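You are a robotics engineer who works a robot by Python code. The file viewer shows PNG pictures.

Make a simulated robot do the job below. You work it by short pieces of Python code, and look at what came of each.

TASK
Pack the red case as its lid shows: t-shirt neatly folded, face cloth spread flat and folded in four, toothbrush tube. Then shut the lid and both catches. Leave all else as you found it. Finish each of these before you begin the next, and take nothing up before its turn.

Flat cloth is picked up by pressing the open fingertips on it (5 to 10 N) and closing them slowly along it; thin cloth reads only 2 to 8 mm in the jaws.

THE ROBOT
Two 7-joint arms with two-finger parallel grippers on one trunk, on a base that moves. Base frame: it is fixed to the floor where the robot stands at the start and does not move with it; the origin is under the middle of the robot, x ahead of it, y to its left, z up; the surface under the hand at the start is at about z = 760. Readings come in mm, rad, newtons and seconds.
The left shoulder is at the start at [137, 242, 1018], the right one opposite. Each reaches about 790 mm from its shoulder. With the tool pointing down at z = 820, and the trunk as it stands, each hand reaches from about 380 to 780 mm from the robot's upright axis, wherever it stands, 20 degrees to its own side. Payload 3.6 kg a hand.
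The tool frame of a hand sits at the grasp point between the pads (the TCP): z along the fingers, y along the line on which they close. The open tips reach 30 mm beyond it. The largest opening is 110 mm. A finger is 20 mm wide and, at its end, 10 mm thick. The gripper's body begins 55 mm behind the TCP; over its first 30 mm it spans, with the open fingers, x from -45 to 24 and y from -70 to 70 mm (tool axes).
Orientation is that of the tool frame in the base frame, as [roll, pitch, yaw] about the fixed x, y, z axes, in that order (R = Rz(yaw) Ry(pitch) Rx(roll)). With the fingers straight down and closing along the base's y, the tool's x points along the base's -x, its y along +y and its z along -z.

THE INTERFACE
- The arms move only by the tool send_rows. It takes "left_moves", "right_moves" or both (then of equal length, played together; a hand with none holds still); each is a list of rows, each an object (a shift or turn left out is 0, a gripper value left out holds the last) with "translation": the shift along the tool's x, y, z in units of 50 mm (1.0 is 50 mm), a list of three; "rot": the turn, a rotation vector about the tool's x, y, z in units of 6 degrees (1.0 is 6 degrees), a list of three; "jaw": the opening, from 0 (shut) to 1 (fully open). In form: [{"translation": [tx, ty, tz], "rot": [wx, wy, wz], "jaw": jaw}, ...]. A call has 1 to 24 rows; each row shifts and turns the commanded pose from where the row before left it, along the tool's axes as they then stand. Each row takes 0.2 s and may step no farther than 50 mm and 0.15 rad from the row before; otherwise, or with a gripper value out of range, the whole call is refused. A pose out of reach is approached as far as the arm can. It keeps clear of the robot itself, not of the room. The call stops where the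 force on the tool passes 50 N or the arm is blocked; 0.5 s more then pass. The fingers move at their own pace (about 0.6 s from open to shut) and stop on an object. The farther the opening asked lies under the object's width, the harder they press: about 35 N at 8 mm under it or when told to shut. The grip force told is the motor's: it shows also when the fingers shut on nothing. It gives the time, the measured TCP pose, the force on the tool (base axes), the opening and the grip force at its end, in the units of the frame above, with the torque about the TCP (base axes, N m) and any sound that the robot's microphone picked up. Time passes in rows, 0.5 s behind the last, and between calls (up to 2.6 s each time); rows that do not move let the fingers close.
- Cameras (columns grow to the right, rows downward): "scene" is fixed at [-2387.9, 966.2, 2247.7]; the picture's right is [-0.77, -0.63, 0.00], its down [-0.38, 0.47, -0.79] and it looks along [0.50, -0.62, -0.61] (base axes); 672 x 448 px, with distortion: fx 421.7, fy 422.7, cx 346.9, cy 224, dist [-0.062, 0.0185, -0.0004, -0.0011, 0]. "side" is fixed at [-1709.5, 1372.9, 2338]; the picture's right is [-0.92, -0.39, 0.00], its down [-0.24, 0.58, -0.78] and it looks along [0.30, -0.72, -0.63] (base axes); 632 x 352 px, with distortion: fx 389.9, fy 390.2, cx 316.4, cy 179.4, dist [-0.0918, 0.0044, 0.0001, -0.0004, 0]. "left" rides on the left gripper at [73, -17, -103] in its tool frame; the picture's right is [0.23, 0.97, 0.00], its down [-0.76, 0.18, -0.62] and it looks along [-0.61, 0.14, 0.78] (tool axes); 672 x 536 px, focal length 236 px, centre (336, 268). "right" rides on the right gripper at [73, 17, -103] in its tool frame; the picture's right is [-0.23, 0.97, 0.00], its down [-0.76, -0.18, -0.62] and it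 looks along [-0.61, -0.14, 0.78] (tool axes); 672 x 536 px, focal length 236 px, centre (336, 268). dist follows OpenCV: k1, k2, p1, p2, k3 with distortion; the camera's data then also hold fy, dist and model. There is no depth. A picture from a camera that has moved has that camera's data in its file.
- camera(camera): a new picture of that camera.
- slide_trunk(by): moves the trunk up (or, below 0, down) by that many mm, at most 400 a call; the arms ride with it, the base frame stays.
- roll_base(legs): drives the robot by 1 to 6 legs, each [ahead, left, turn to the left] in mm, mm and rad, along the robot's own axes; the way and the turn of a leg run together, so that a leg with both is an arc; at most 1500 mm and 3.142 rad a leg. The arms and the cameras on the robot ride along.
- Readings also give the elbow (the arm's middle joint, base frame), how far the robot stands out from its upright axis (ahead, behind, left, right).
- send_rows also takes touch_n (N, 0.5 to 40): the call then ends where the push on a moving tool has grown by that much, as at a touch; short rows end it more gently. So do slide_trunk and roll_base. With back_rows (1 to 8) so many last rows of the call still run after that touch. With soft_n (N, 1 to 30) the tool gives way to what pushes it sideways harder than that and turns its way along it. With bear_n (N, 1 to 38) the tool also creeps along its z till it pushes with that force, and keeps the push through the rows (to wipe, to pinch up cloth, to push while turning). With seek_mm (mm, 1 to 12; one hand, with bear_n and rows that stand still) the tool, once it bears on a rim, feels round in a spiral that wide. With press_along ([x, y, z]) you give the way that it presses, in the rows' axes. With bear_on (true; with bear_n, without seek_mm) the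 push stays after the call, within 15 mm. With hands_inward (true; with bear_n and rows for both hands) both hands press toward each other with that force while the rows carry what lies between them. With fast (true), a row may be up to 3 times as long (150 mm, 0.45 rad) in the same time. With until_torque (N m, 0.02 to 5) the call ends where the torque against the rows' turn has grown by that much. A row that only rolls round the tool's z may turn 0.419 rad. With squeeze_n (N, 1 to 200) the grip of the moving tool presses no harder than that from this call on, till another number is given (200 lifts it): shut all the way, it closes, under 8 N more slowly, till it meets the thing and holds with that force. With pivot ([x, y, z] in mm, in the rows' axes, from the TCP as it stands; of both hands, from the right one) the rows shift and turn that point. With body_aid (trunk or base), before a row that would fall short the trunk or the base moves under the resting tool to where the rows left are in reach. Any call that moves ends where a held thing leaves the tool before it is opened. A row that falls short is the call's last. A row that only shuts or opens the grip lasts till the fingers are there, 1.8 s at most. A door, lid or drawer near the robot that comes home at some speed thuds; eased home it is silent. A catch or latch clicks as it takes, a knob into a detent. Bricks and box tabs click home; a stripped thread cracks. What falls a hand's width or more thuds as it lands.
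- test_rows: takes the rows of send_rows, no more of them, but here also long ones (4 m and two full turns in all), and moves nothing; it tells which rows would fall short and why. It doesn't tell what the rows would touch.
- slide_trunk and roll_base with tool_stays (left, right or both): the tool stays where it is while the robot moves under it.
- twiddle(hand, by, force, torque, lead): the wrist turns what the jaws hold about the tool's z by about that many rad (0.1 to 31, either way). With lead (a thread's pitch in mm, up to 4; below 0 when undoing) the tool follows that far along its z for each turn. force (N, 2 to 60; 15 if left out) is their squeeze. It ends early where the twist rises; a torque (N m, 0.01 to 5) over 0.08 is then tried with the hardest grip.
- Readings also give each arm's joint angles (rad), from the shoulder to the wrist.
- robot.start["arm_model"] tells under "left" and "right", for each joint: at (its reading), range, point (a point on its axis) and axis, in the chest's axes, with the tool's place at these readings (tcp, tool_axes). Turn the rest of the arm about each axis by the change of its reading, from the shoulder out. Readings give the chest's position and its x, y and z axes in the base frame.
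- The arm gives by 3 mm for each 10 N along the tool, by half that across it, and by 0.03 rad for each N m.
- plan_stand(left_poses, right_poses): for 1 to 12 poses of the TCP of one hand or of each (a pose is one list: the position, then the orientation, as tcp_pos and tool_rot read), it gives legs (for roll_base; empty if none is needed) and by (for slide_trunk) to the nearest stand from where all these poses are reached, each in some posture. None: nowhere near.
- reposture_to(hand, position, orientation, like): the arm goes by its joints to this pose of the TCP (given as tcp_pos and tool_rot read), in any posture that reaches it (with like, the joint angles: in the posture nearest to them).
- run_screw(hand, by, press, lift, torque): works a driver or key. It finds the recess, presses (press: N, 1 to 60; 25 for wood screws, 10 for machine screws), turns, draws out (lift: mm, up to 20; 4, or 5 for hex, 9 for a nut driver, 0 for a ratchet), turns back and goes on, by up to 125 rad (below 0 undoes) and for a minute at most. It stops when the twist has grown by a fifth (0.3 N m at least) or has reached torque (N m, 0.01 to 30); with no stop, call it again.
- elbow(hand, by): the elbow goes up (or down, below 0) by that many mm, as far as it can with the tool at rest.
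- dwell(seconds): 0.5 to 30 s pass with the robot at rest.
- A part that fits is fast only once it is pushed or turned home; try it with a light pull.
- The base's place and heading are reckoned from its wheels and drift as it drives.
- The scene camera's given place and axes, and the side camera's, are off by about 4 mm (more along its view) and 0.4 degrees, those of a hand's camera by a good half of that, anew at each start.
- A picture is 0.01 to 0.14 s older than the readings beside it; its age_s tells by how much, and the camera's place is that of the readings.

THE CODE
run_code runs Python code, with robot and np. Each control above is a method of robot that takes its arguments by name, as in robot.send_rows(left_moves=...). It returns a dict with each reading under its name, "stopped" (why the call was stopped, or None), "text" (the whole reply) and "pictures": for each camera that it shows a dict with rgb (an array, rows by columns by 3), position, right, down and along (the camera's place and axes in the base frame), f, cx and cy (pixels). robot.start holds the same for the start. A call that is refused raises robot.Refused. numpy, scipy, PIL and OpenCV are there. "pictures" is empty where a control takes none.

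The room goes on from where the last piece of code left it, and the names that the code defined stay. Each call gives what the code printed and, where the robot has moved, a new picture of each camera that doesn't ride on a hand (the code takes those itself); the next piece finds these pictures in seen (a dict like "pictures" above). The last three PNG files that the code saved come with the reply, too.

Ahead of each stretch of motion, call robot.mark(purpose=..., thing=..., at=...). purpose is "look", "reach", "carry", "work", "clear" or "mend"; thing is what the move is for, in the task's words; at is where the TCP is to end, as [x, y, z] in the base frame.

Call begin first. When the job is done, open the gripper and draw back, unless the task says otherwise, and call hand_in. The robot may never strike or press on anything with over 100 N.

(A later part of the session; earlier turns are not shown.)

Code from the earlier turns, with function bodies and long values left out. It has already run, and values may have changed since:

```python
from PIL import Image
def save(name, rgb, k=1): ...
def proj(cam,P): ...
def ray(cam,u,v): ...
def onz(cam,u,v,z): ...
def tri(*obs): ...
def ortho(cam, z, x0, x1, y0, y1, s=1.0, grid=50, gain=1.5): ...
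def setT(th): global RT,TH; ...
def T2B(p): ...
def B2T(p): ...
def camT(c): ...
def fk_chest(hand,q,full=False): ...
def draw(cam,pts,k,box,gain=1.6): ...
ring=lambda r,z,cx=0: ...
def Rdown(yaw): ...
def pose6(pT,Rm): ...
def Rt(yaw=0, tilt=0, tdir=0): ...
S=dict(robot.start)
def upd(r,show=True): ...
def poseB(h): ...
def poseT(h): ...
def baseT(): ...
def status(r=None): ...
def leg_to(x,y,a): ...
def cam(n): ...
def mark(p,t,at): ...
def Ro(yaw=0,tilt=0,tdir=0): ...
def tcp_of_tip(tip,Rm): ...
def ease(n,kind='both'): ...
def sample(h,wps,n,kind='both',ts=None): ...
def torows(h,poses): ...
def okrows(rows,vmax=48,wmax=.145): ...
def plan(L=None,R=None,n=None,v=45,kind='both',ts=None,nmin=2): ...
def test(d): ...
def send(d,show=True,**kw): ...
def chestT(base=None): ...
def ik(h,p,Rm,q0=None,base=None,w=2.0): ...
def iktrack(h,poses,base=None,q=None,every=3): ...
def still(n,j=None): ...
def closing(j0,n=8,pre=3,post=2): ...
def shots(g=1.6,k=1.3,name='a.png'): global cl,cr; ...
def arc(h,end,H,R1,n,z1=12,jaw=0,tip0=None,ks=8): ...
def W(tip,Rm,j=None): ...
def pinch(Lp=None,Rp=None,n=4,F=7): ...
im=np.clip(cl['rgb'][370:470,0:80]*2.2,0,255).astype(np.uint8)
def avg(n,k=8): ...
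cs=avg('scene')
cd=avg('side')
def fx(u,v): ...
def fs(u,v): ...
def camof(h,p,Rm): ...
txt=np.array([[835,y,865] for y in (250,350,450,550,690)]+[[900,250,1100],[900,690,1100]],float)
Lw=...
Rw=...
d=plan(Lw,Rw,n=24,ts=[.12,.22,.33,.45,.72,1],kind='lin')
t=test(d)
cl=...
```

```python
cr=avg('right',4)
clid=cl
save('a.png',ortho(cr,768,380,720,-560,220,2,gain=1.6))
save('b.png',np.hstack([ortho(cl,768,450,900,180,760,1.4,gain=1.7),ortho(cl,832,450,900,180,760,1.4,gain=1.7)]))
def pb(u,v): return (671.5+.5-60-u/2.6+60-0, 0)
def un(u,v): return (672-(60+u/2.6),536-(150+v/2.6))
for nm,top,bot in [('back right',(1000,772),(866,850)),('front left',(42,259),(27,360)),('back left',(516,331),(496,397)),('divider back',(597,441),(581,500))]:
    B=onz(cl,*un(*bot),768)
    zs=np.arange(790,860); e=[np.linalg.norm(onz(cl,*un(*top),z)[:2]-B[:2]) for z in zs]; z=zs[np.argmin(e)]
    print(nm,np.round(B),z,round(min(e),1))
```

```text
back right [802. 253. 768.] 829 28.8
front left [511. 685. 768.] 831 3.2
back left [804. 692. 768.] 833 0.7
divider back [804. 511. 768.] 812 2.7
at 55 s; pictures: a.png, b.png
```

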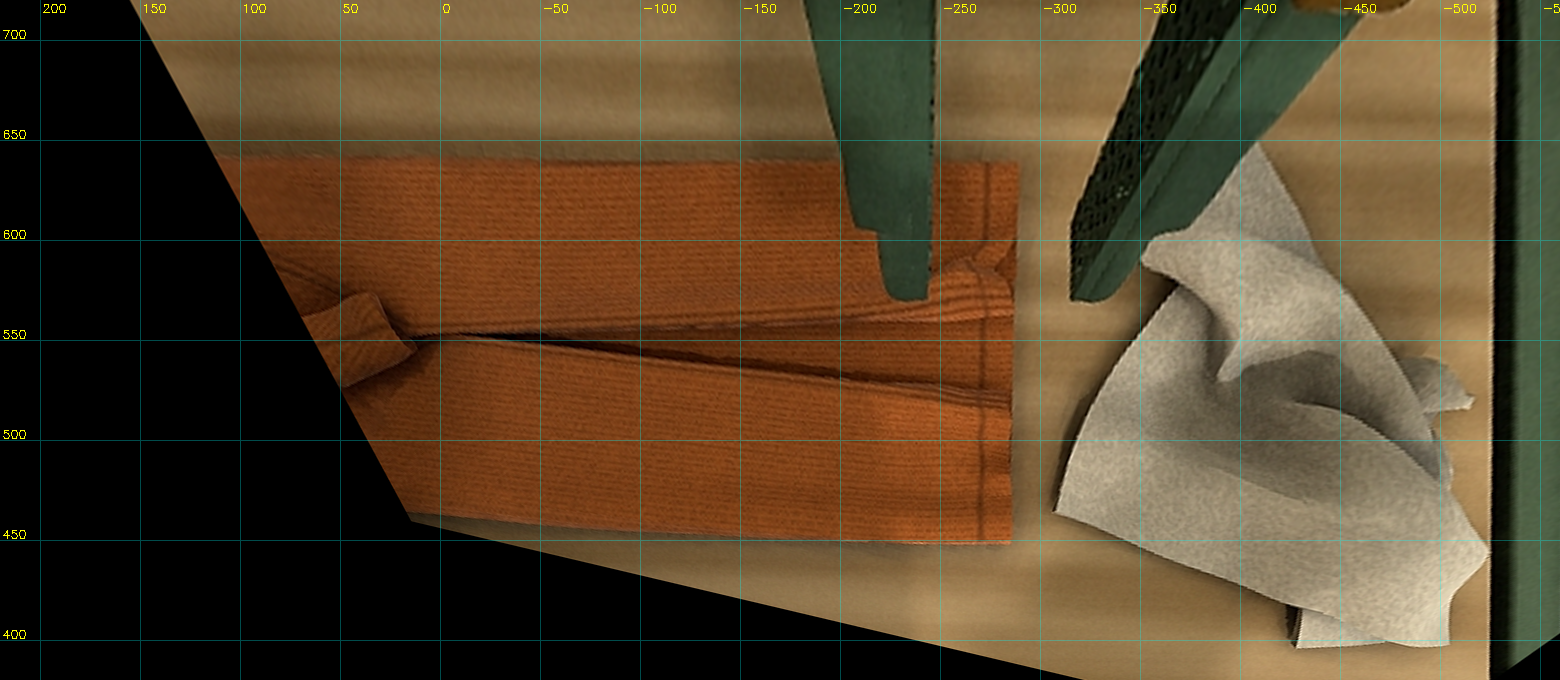

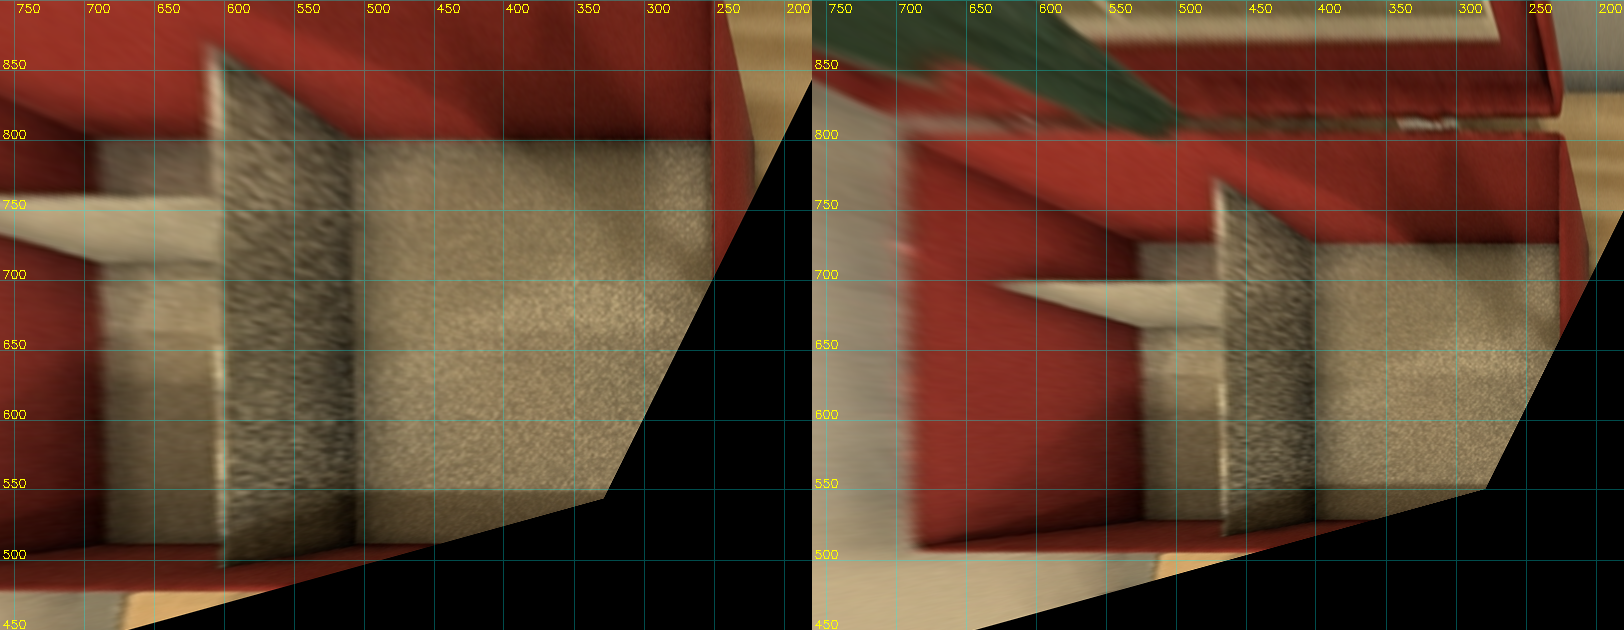

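```python
Lw=[W([640,130,930],Ro(85,15,30),.27),W([632,-110,890],Ro(150),.27),W([627,-235,825],Ro(178),.27),W([626,-260,784],Ro(180),.27)]
Rw=[W([480,-262,860],Ro(0),.28),W([468,-262,820],Ro(0),.27),W([464,-261,800],Ro(0),.27),W([464,-260,784],Ro(0),.27)]
d=plan(Lw,Rw,n=24,ts=[.27,.66,.88,1]); print([okrows(v) for v in d.values()],max(np.linalg.norm(r['rot'])*np.radians(6) for r in d['left_moves']),max(np.linalg.norm(r['translation'])*50 for r in d['left_moves']))
t=test(d)
ql=iktrack('left',sample('left',Lw,24,ts=[.27,.66,.88,1]),every=6); qr=iktrack('right',sample('right',Rw,24),every=12)
```

```text
[False, True] 0.16970417159715107 36.31751863810692
24 rows: every row is in reach
left 0 [649. 256. 953.] err 0 0.00 [ 2.44  1.19 -1.94  2.23 -2.83  2.06 -1.89] elbow [ 388.  430. 1082.]
left 6 [634. 148. 959.] err 0 0.00 [ 2.28  0.9  -1.65  1.97 -2.38  2.2  -1.37] elbow [ 454.  368. 1097.]
left 12 [632. -48. 935.] err 0 0.00 [ 2.01  0.34 -1.38  1.53 -2.4   2.34 -0.36] elbow [ 532.  207. 1057.]
left 18 [ 627. -228.  862.] err 0 0.00 [ 1.82 -0.25 -1.25  0.87 -2.65  2.22  0.35] elbow [ 502.   28. 1002.]
left 23 [ 626. -260.  814.] err 1 0.00 [ 1.85 -0.38 -1.52  0.63 -2.28  1.91  0.53] elbow [ 480.   -9. 1006.]
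right 0 [ 518. -260.  928.] err 0 0.00 [ 2.29  0.68 -1.7   1.99 -1.85  1.88 -2.58] elbow [ 376. -513. 1114.]
right 12 [ 474. -262.  873.] err 0 0.00 [ 2.18  0.75 -1.72  2.21 -1.94  1.79 -2.4 ] elbow [ 370. -531. 1083.]
right 23 [ 464. -260.  814.] err 0 0.00 [ 2.03  0.76 -1.76  2.26 -2.09  1.72 -2.31] elbow [ 376. -533. 1044.]
at 55 s; pictures: scene, side
```

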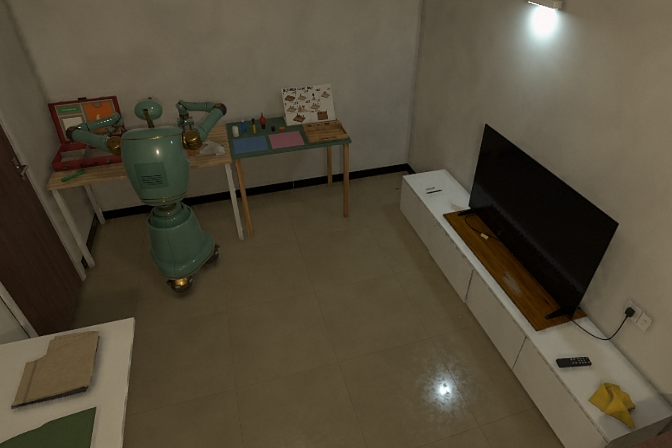

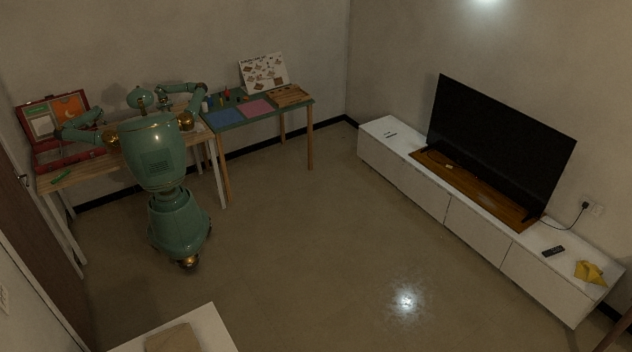

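```python
mark('reach','t-shirt',[626,-260,814])
d=plan(Lw,Rw,n=24,ts=[.26,.66,.87,1],kind='lin'); print([okrows(v) for v in d.values()])
d1={k:v[:8] for k,v in d.items()}; d2={k:v[8:] for k,v in d.items()}
send(d1,show=False); c1=avg('left',3)
save('c.png',ortho(c1,770,400,700,-120,260,3,gain=1.6))
r=send(d2); shots()
save('b.png',np.hstack([ortho(cl,767,420,680,-340,-140,3,gain=1.8),ortho(cr,767,420,680,-340,-140,3,gain=1.8)]))
```

```text
[True, True]
left joints allow a turn about the tool's z of: [3.491, -2.618]|right joints allow a turn about the tool's z of: [5.76, -0.698]
left T [ 624.1 -260.   813.4] z [-0. -0. -1.] y [-0.01 -1.    0.  ] F [-0.1  0.1  0.3] w 29.8 g 0.1 q [ 1.82 -0.38 -1.44  0.65 -2.38  1.96  0.51]
right T [ 464.1 -260.3  813.8] z [ 0.  0. -1.] y [0. 1. 0.] F [-0.1 -0.1  0.2] w 30.0 g 0.1 q [ 2.06  0.75 -1.8   2.26 -2.07  1.68 -2.28]
base [ 54.968 -51.16   -0.129] chest [ 173.3  -67.1 1025.5] t 61.0
at 61 s; pictures: scene, side, c.png, a.png, b.png
```

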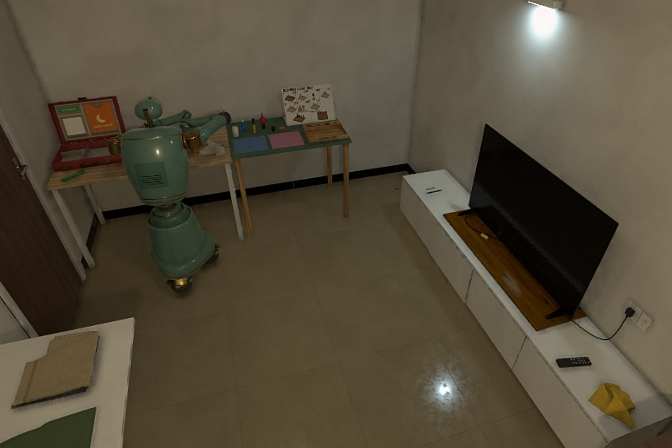

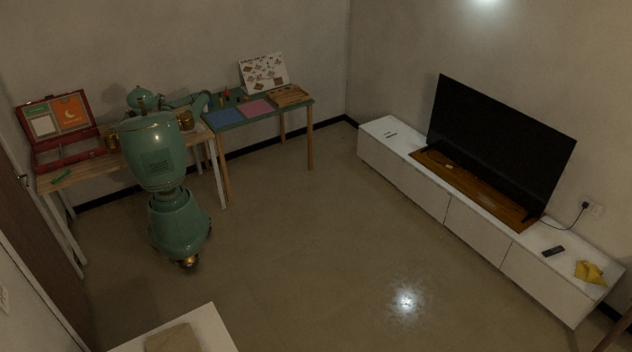

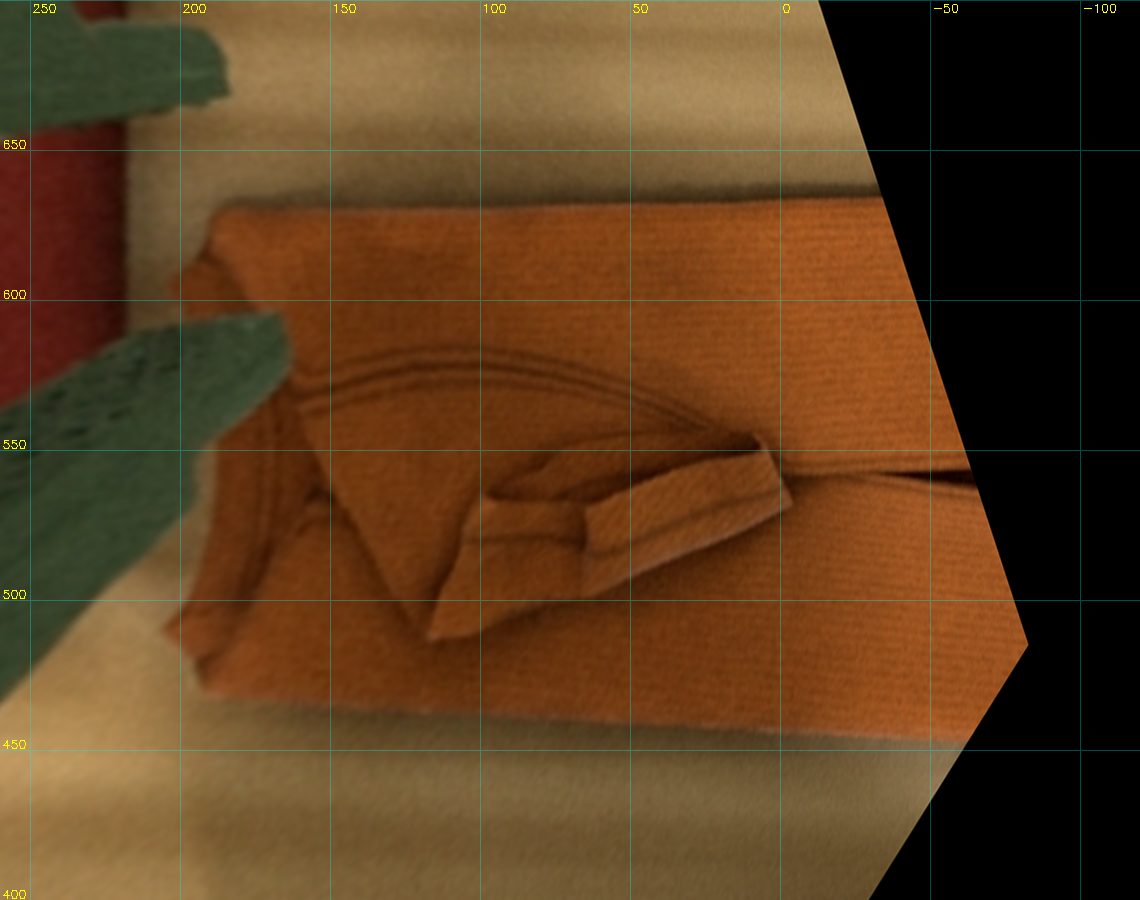

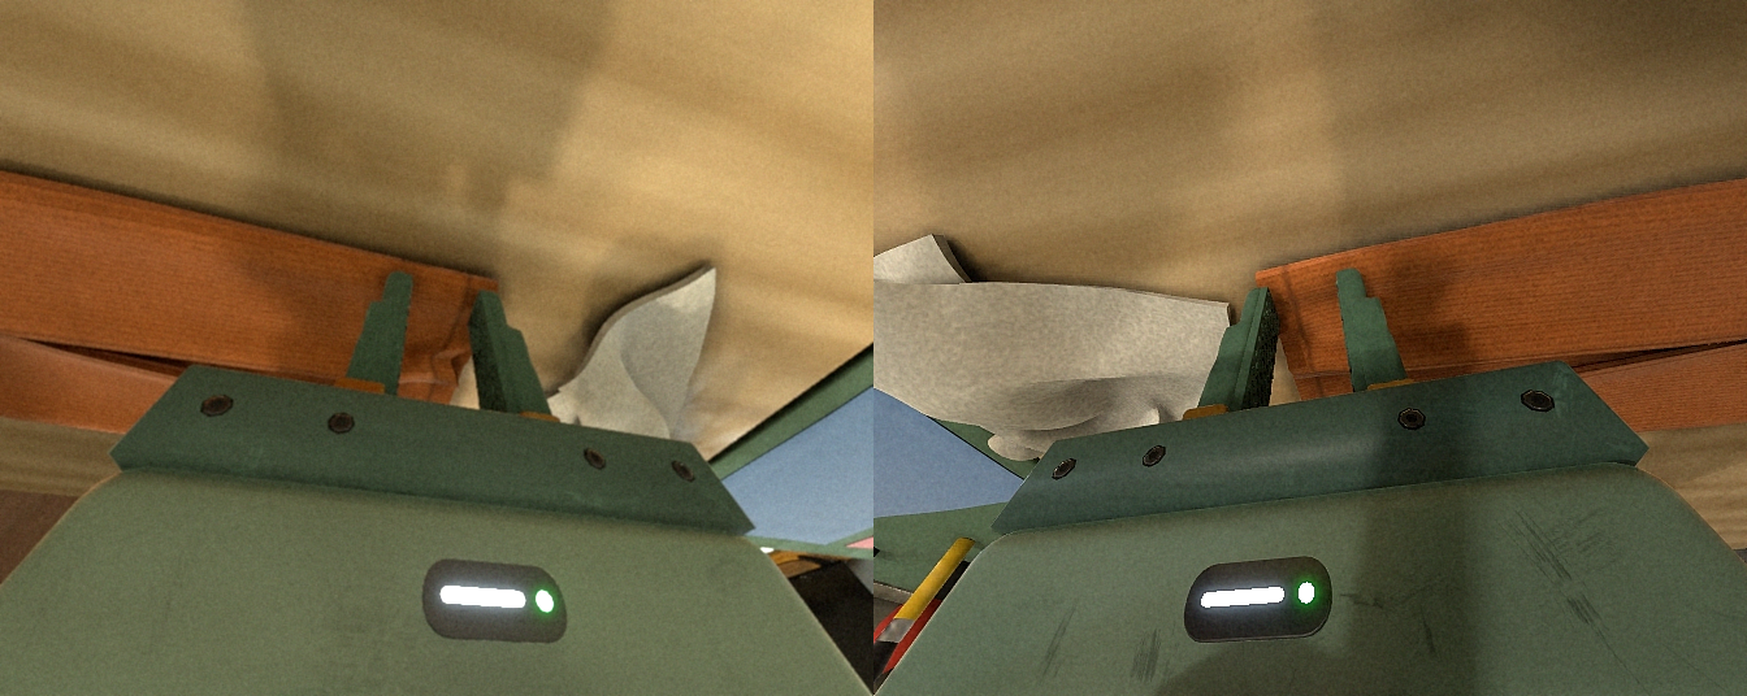

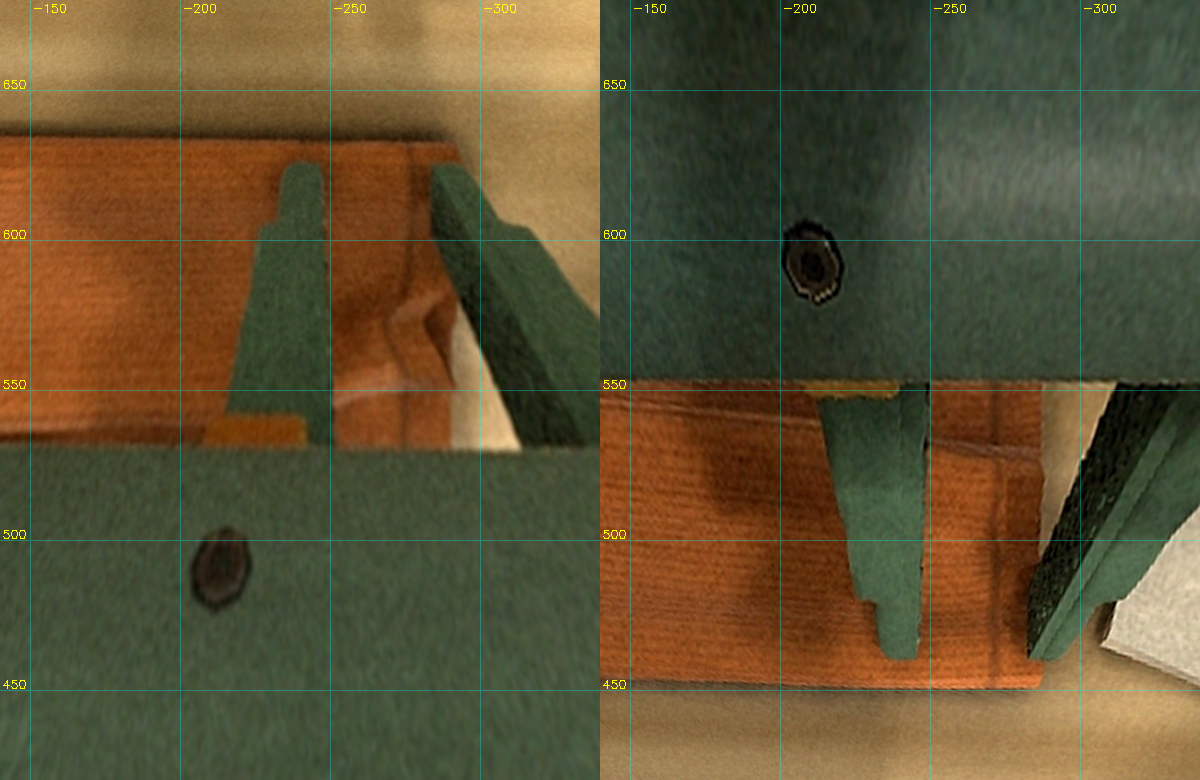

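```python
mark('work','t-shirt',[620,-264,795])
pinch(([620,-264,800],),([463,-259,800],),n=5)
shots()
save('b.png',np.hstack([ortho(cl,767,420,680,-340,-140,3,gain=1.8),ortho(cr,767,420,680,-340,-140,3,gain=1.8)]))
```

```text
touch [('left', array([ 619.8, -263.9,  795.6]), [1.7, 0.1, 8.0]), ('right', array([ 462.4, -258.3,  796.2]), [-1.3, 0.0, 7.3])]
left joints allow a turn about the tool's z of: [3.665, -2.443]|right joints allow a turn about the tool's z of: [5.76, -0.873]
left T [ 619.6 -264.2  795.7] z [ 0.   -0.01 -1.  ] y [-0.01 -1.    0.01] F [-0.7 -0.9  6.5] w 3.5 g 35.5 q [ 1.78 -0.39 -1.45  0.64 -2.39  1.91  0.54]
right T [ 462.3 -258.1  795.9] z [-0.  0. -1.] y [0. 1. 0.] F [-0.9  1.2  9. ] w 2.5 g 34.9 q [ 2.02  0.74 -1.82  2.26 -2.11  1.65 -2.26]
base [ 54.968 -51.16   -0.129] chest [ 171.9  -66.7 1025.6] t 66.3
at 66 s; pictures: scene, side, a.png, b.png
```

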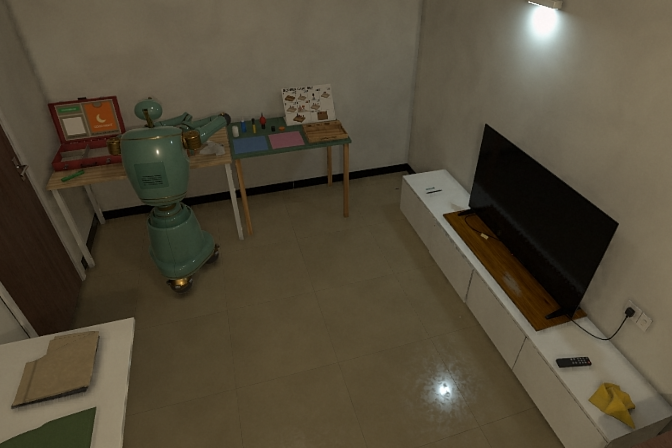

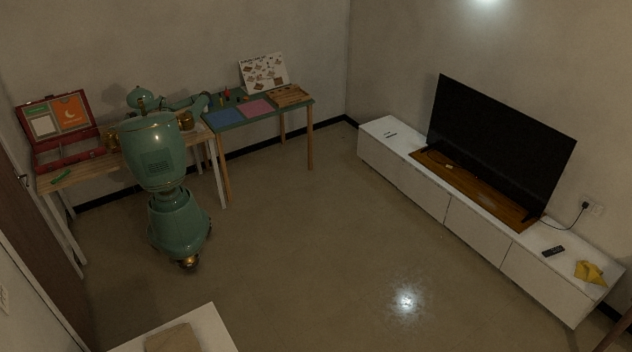

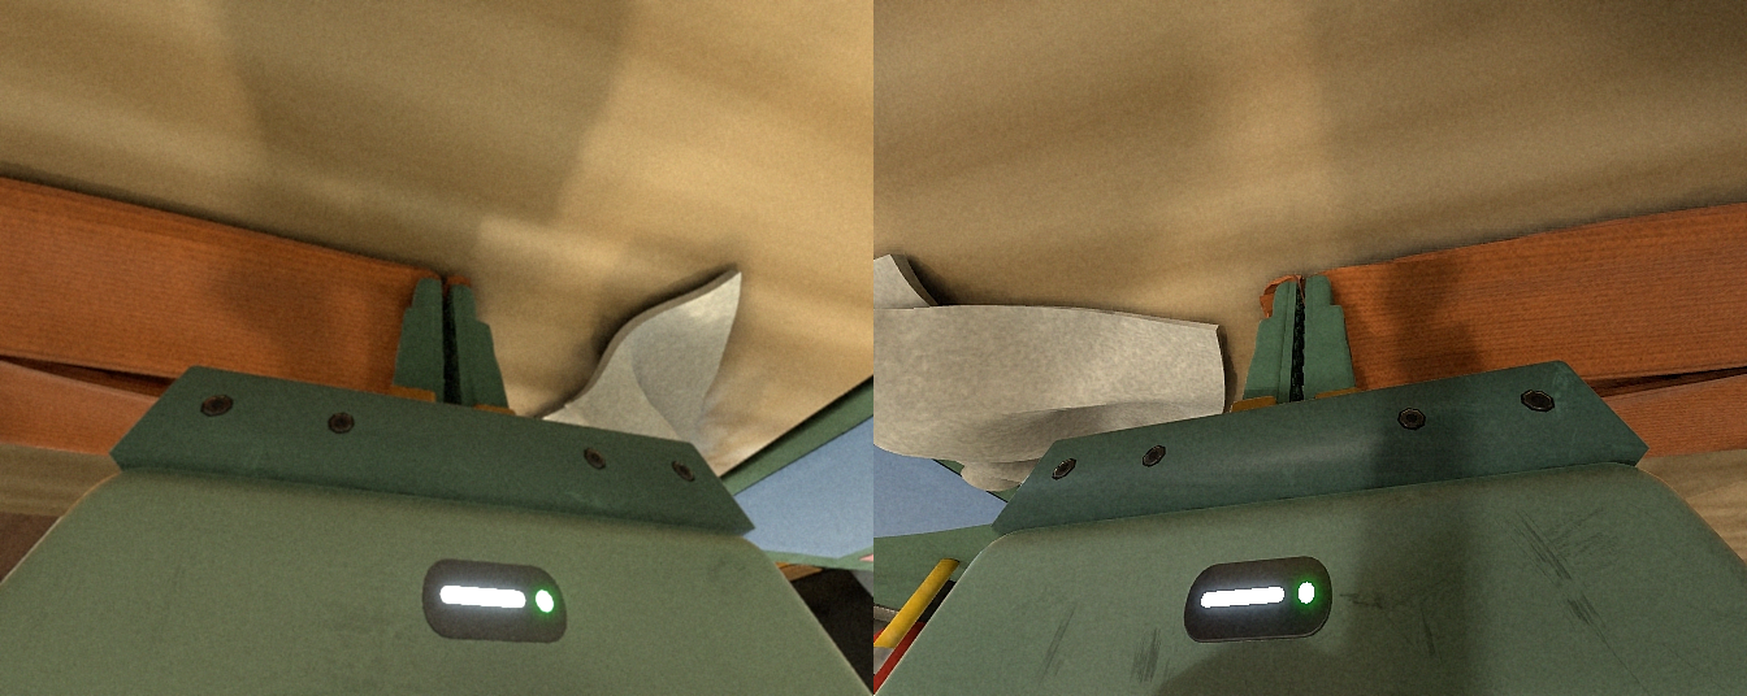

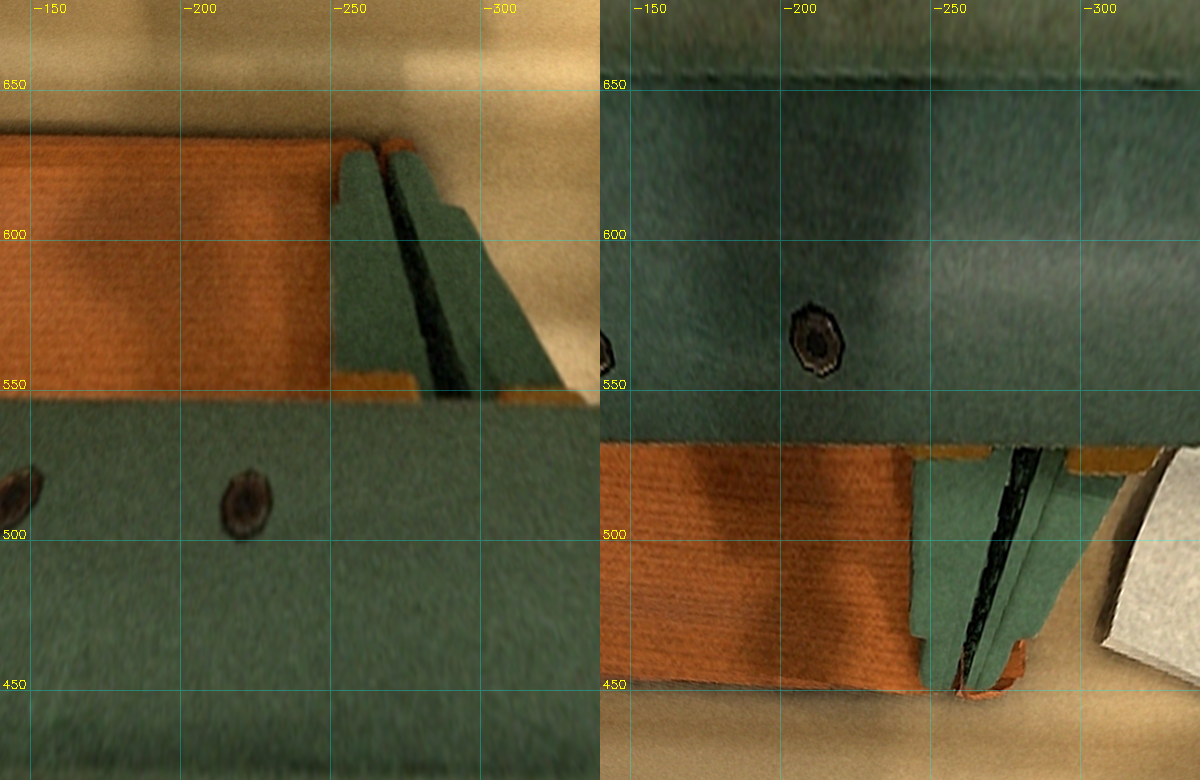

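```python
PL=arc('left',(632,146),160,Ro(180,14,-90),20,z1=25); PR=arc('right',(464,151),160,Ro(0,12,-90),20,z1=25)
d={'left_moves':torows('left',PL),'right_moves':torows('right',PR)}
print(okrows(d['left_moves']),okrows(d['right_moves'])); t=test(d)
if 'every row' in t['text'] and okrows(d['left_moves']):
    mark('work','t-shirt',PL[-1][0]); send(d); shots()
    save('b.png',np.hstack([ortho(cl,775,420,680,-100,240,2.4,gain=1.8),ortho(cr,775,420,680,-100,240,2.4,gain=1.8)]))
```

```text
True True
20 rows: right hand would fall short: row 14, 15, 16, 17, 18, 19, 20 (row 14: joint 2 at its end (1 is at the shoulder); short by 28.0 mm and 0.017 rad; no clear posture reaches the last pose from here; it does with the base 141.0 mm ahead and 141.0 to the left and the trunk moved by 150.0; with body_aid the robot looks for a place from which the rows are in reach)
at 66 s; pictures: scene, side
```

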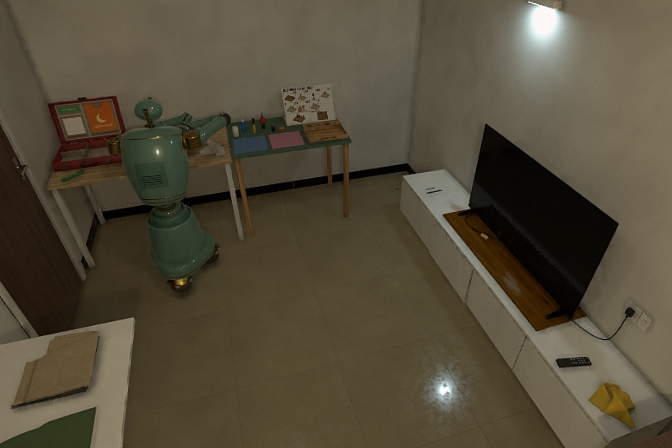

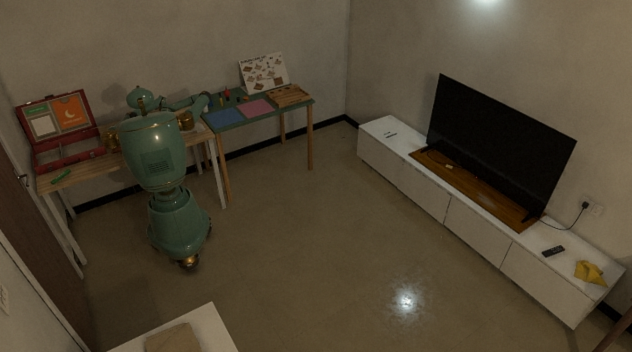

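```python
b=baseT(); nb=[b[0],b[1]+200,b[2]]
for h,w in [('right',W([464,151,788],Ro(0,14,-90))),('right',W([464,195,788],Ro(0))),('left',W([632,146,788],Ro(180,14,-90))),('left',W([622,-28,770],Ro(180))),('right',W([470,-28,770],Ro(0)))]:
    q,e,er,pts=ik(h,w[0],w[1],base=nb,w=.5); print(h,round(e,1),np.round(q,2),np.round(pts[3]))
Lw=[W([622,-250,815],Ro(180),0),W([625,-210,868],Ro(180),0),W([627,-160,898],Ro(180),0)]
Rw=[W([461,-245,815],Ro(0),0),W([460,-205,868],Ro(0),0),W([459,-155,898],Ro(0),0)]
d=plan(Lw,Rw,n=8); t=test(d)
if 'every row' in t['text']:
    mark('work','t-shirt',[632,146,818]); r=send(d)
    if not r['stopped'] and min(S['left_gripper_width'],S['right_gripper_width'])>1:
        r=upd(robot.roll_base(legs=[leg_to(b[0]+3,b[1]+200,b[2])]))
    shots()
```

```text
right 0.0 [ 2.07 -0.14 -1.76  1.71 -2.03  1.92 -2.09] [ 466.  -78. 1064.]
right 0.0 [ 1.94 -0.09 -1.63  1.74 -2.12  1.81 -2.02] [ 470.  -94. 1028.]
left 0.0 [ 1.56  0.48 -1.17  1.68 -2.41  1.96  0.6 ] [512. 454. 934.]
left 0.0 [ 1.78 -0.22 -1.46  0.91 -2.39  1.96  0.61] [503. 236. 986.]
right 0.0 [ 2.    0.63 -1.78  2.2  -2.1   1.68 -2.22] [ 401. -305. 1040.]
8 rows: every row is in reach
left joints allow a turn about the tool's z of: [3.665, -2.618]|right joints allow a turn about the tool's z of: [5.76, -0.698]
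left T [ 626.9 -160.8  926.1] z [-0.    0.01 -1.  ] y [ 0.   -1.   -0.01] F [-0.7  0.7  0. ] w 3.5 g 34.7 q [ 2.03  0.01 -1.43  1.18 -2.27  2.19  0.55]
right T [ 459.5 -155.2  924.8] z [ 0. -0. -1.] y [-0.  1. -0.] F [ 0.9 -0.  -0.2] w 2.5 g 35.2 q [ 2.24  0.4  -1.57  2.1  -1.83  1.86 -2.18]
base [ 54.968 -51.16   -0.129] chest [ 173.   -66.9 1025.7] t 68.4
left T [631.5  38.3 926. ] z [-0.    0.01 -1.  ] y [ 0.01 -1.   -0.01] F [-0.6  0.8 -0.4] w 3.5 g 35.3 q [ 2.03  0.01 -1.43  1.18 -2.27  2.19  0.55]
right T [463.5  43.9 924.7] z [ 0. -0. -1.] y [-0.01  1.   -0.  ] F [0.7 0.1 0. ] w 2.5 g 35.2 q [ 2.24  0.4  -1.57  2.1  -1.83  1.86 -2.18]
base [ 5.94320e+01  1.49184e+02 -1.33000e-01] chest [ 177.2  131.9 1025.6] t 70.4
at 71 s; pictures: scene, side, a.png
```

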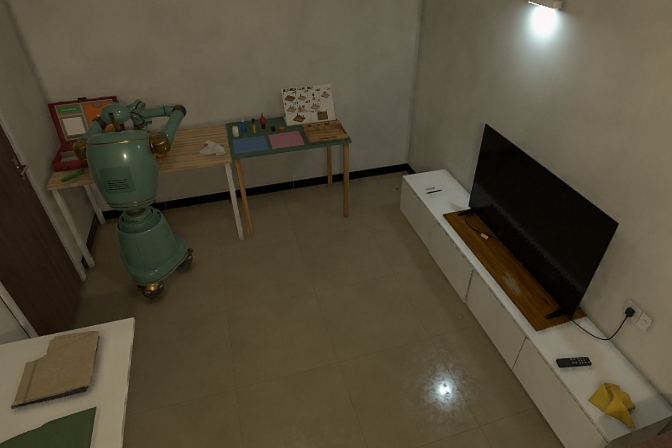

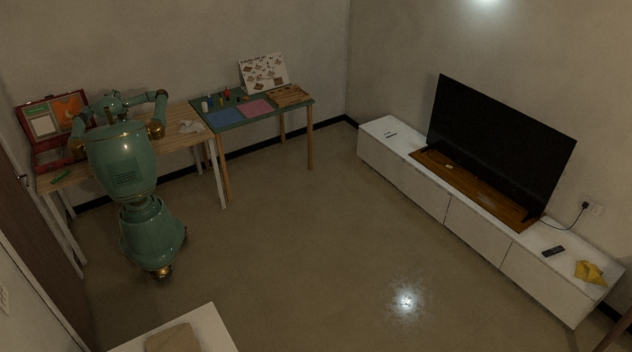

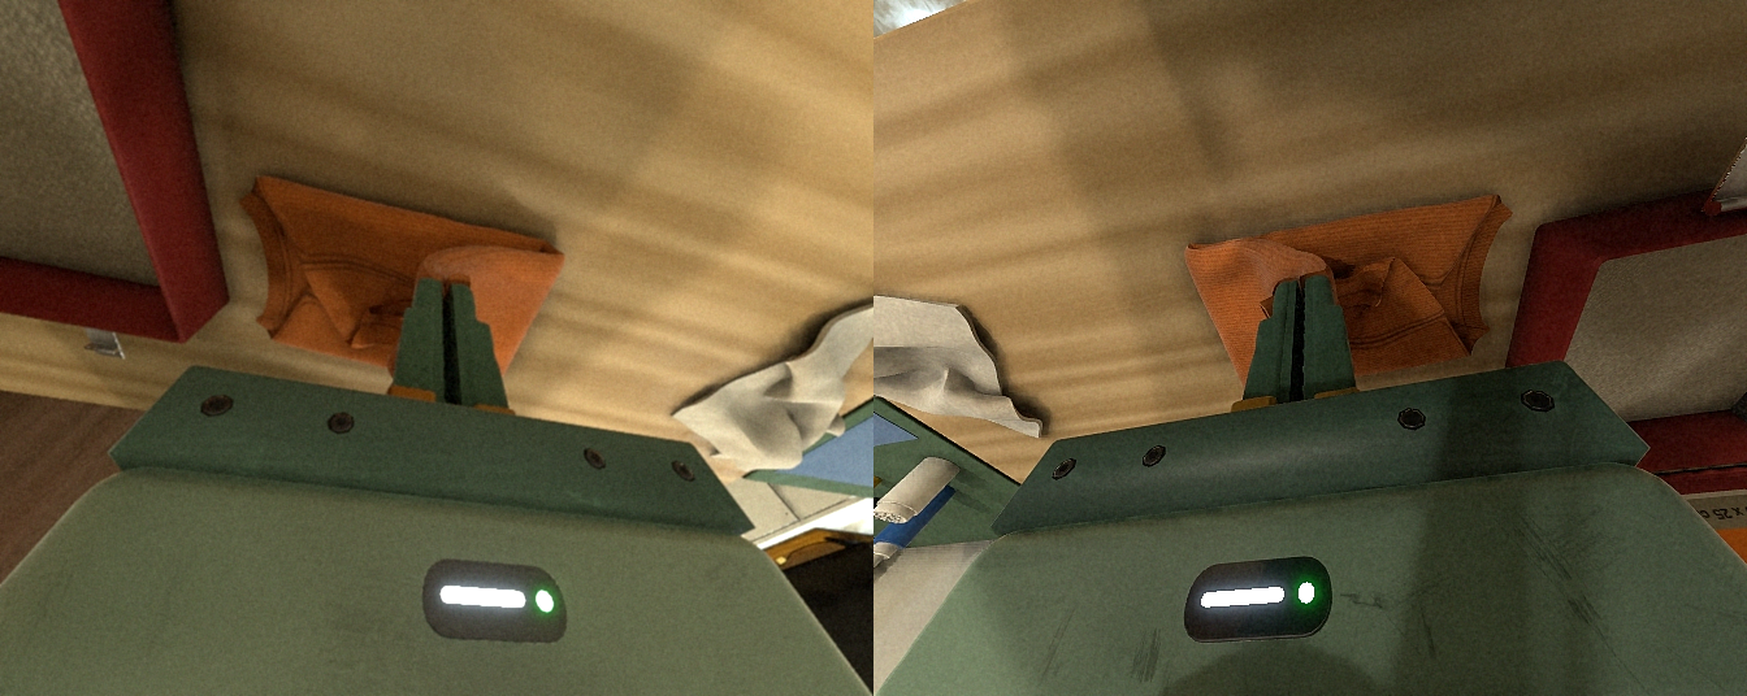

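```python
save('b.png',np.hstack([ortho(cl,768,420,680,-120,260,2.2,gain=1.8),ortho(cr,768,420,680,-120,260,2.2,gain=1.8)]))
```

```text
at 71 s; pictures: b.png
```

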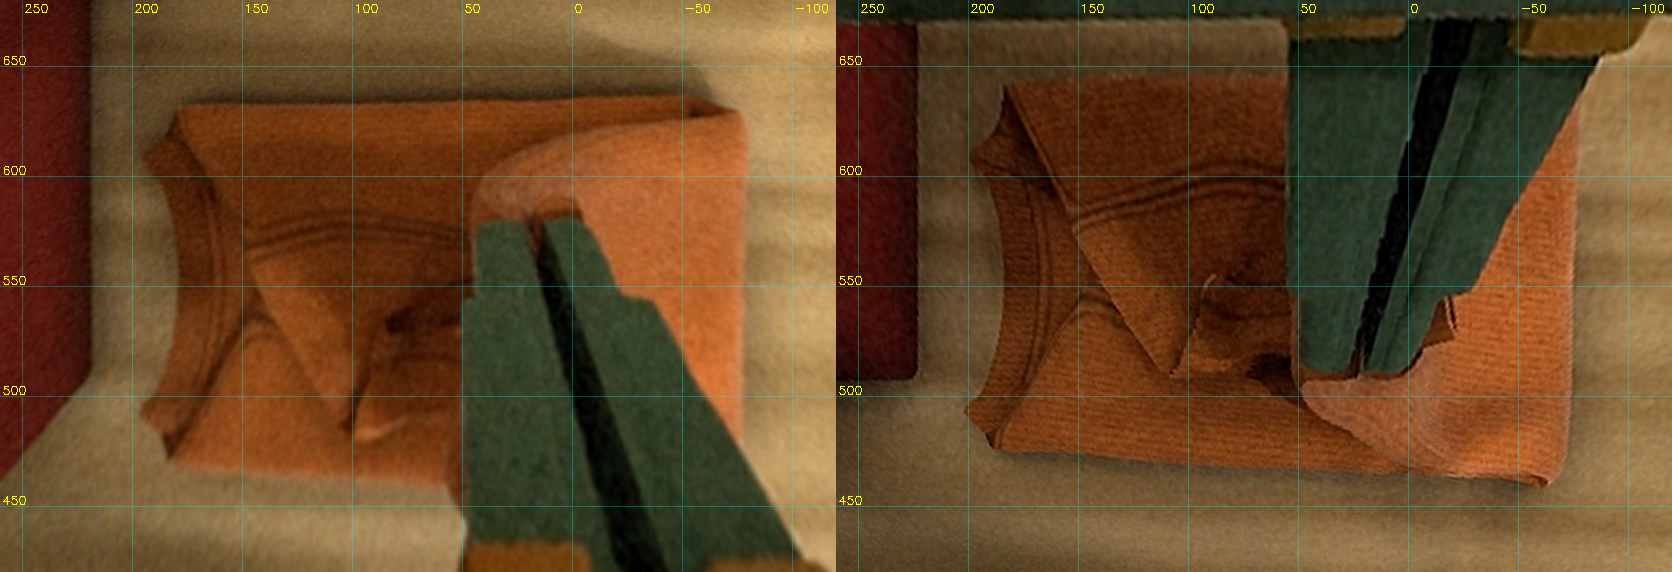

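```python
Lw=[W([632,90,872],Ro(180,5,-90),0),W([634,130,830],Ro(180,10,-90),0),W([635,148,789],Ro(180,14,-90),0)]
Rw=[W([464,95,872],Ro(0,5,-90),0),W([466,135,830],Ro(0,10,-90),0),W([467,153,789],Ro(0,14,-90),0)]
d=plan(Lw,Rw,n=9); t=test(d)
if 'every row' in t['text']:
    mark('work','t-shirt',Lw[-1][0]); send(d); shots()
    save('b.png',np.hstack([ortho(cl,775,420,680,-100,240,2.4,gain=1.8),ortho(cr,775,420,680,-100,240,2.4,gain=1.8)]))
```

```text
9 rows: every row is in reach
left joints allow a turn about the tool's z of: [3.84, -2.618]|right joints allow a turn about the tool's z of: [5.585, -0.873]
left T [635.  155.4 818.1] z [-0.   -0.24 -0.97] y [-0.   -0.97  0.24] F [-0.4  0.4 -0.2] w 3.5 g 35.3 q [ 1.65  0.52 -1.28  1.7  -2.29  1.85  0.67]
right T [467.2 159.5 817.6] z [ 0.   -0.24 -0.97] y [ 0.    0.97 -0.24] F [ 0.6 -0.3  0.3] w 2.2 g 35.4 q [ 2.13 -0.16 -1.8   1.71 -1.94  1.84 -2.04]
base [ 5.94320e+01  1.49184e+02 -1.34000e-01] chest [ 177.2  131.6 1025.6] t 72.9
at 73 s; pictures: scene, side, a.png, b.png
```

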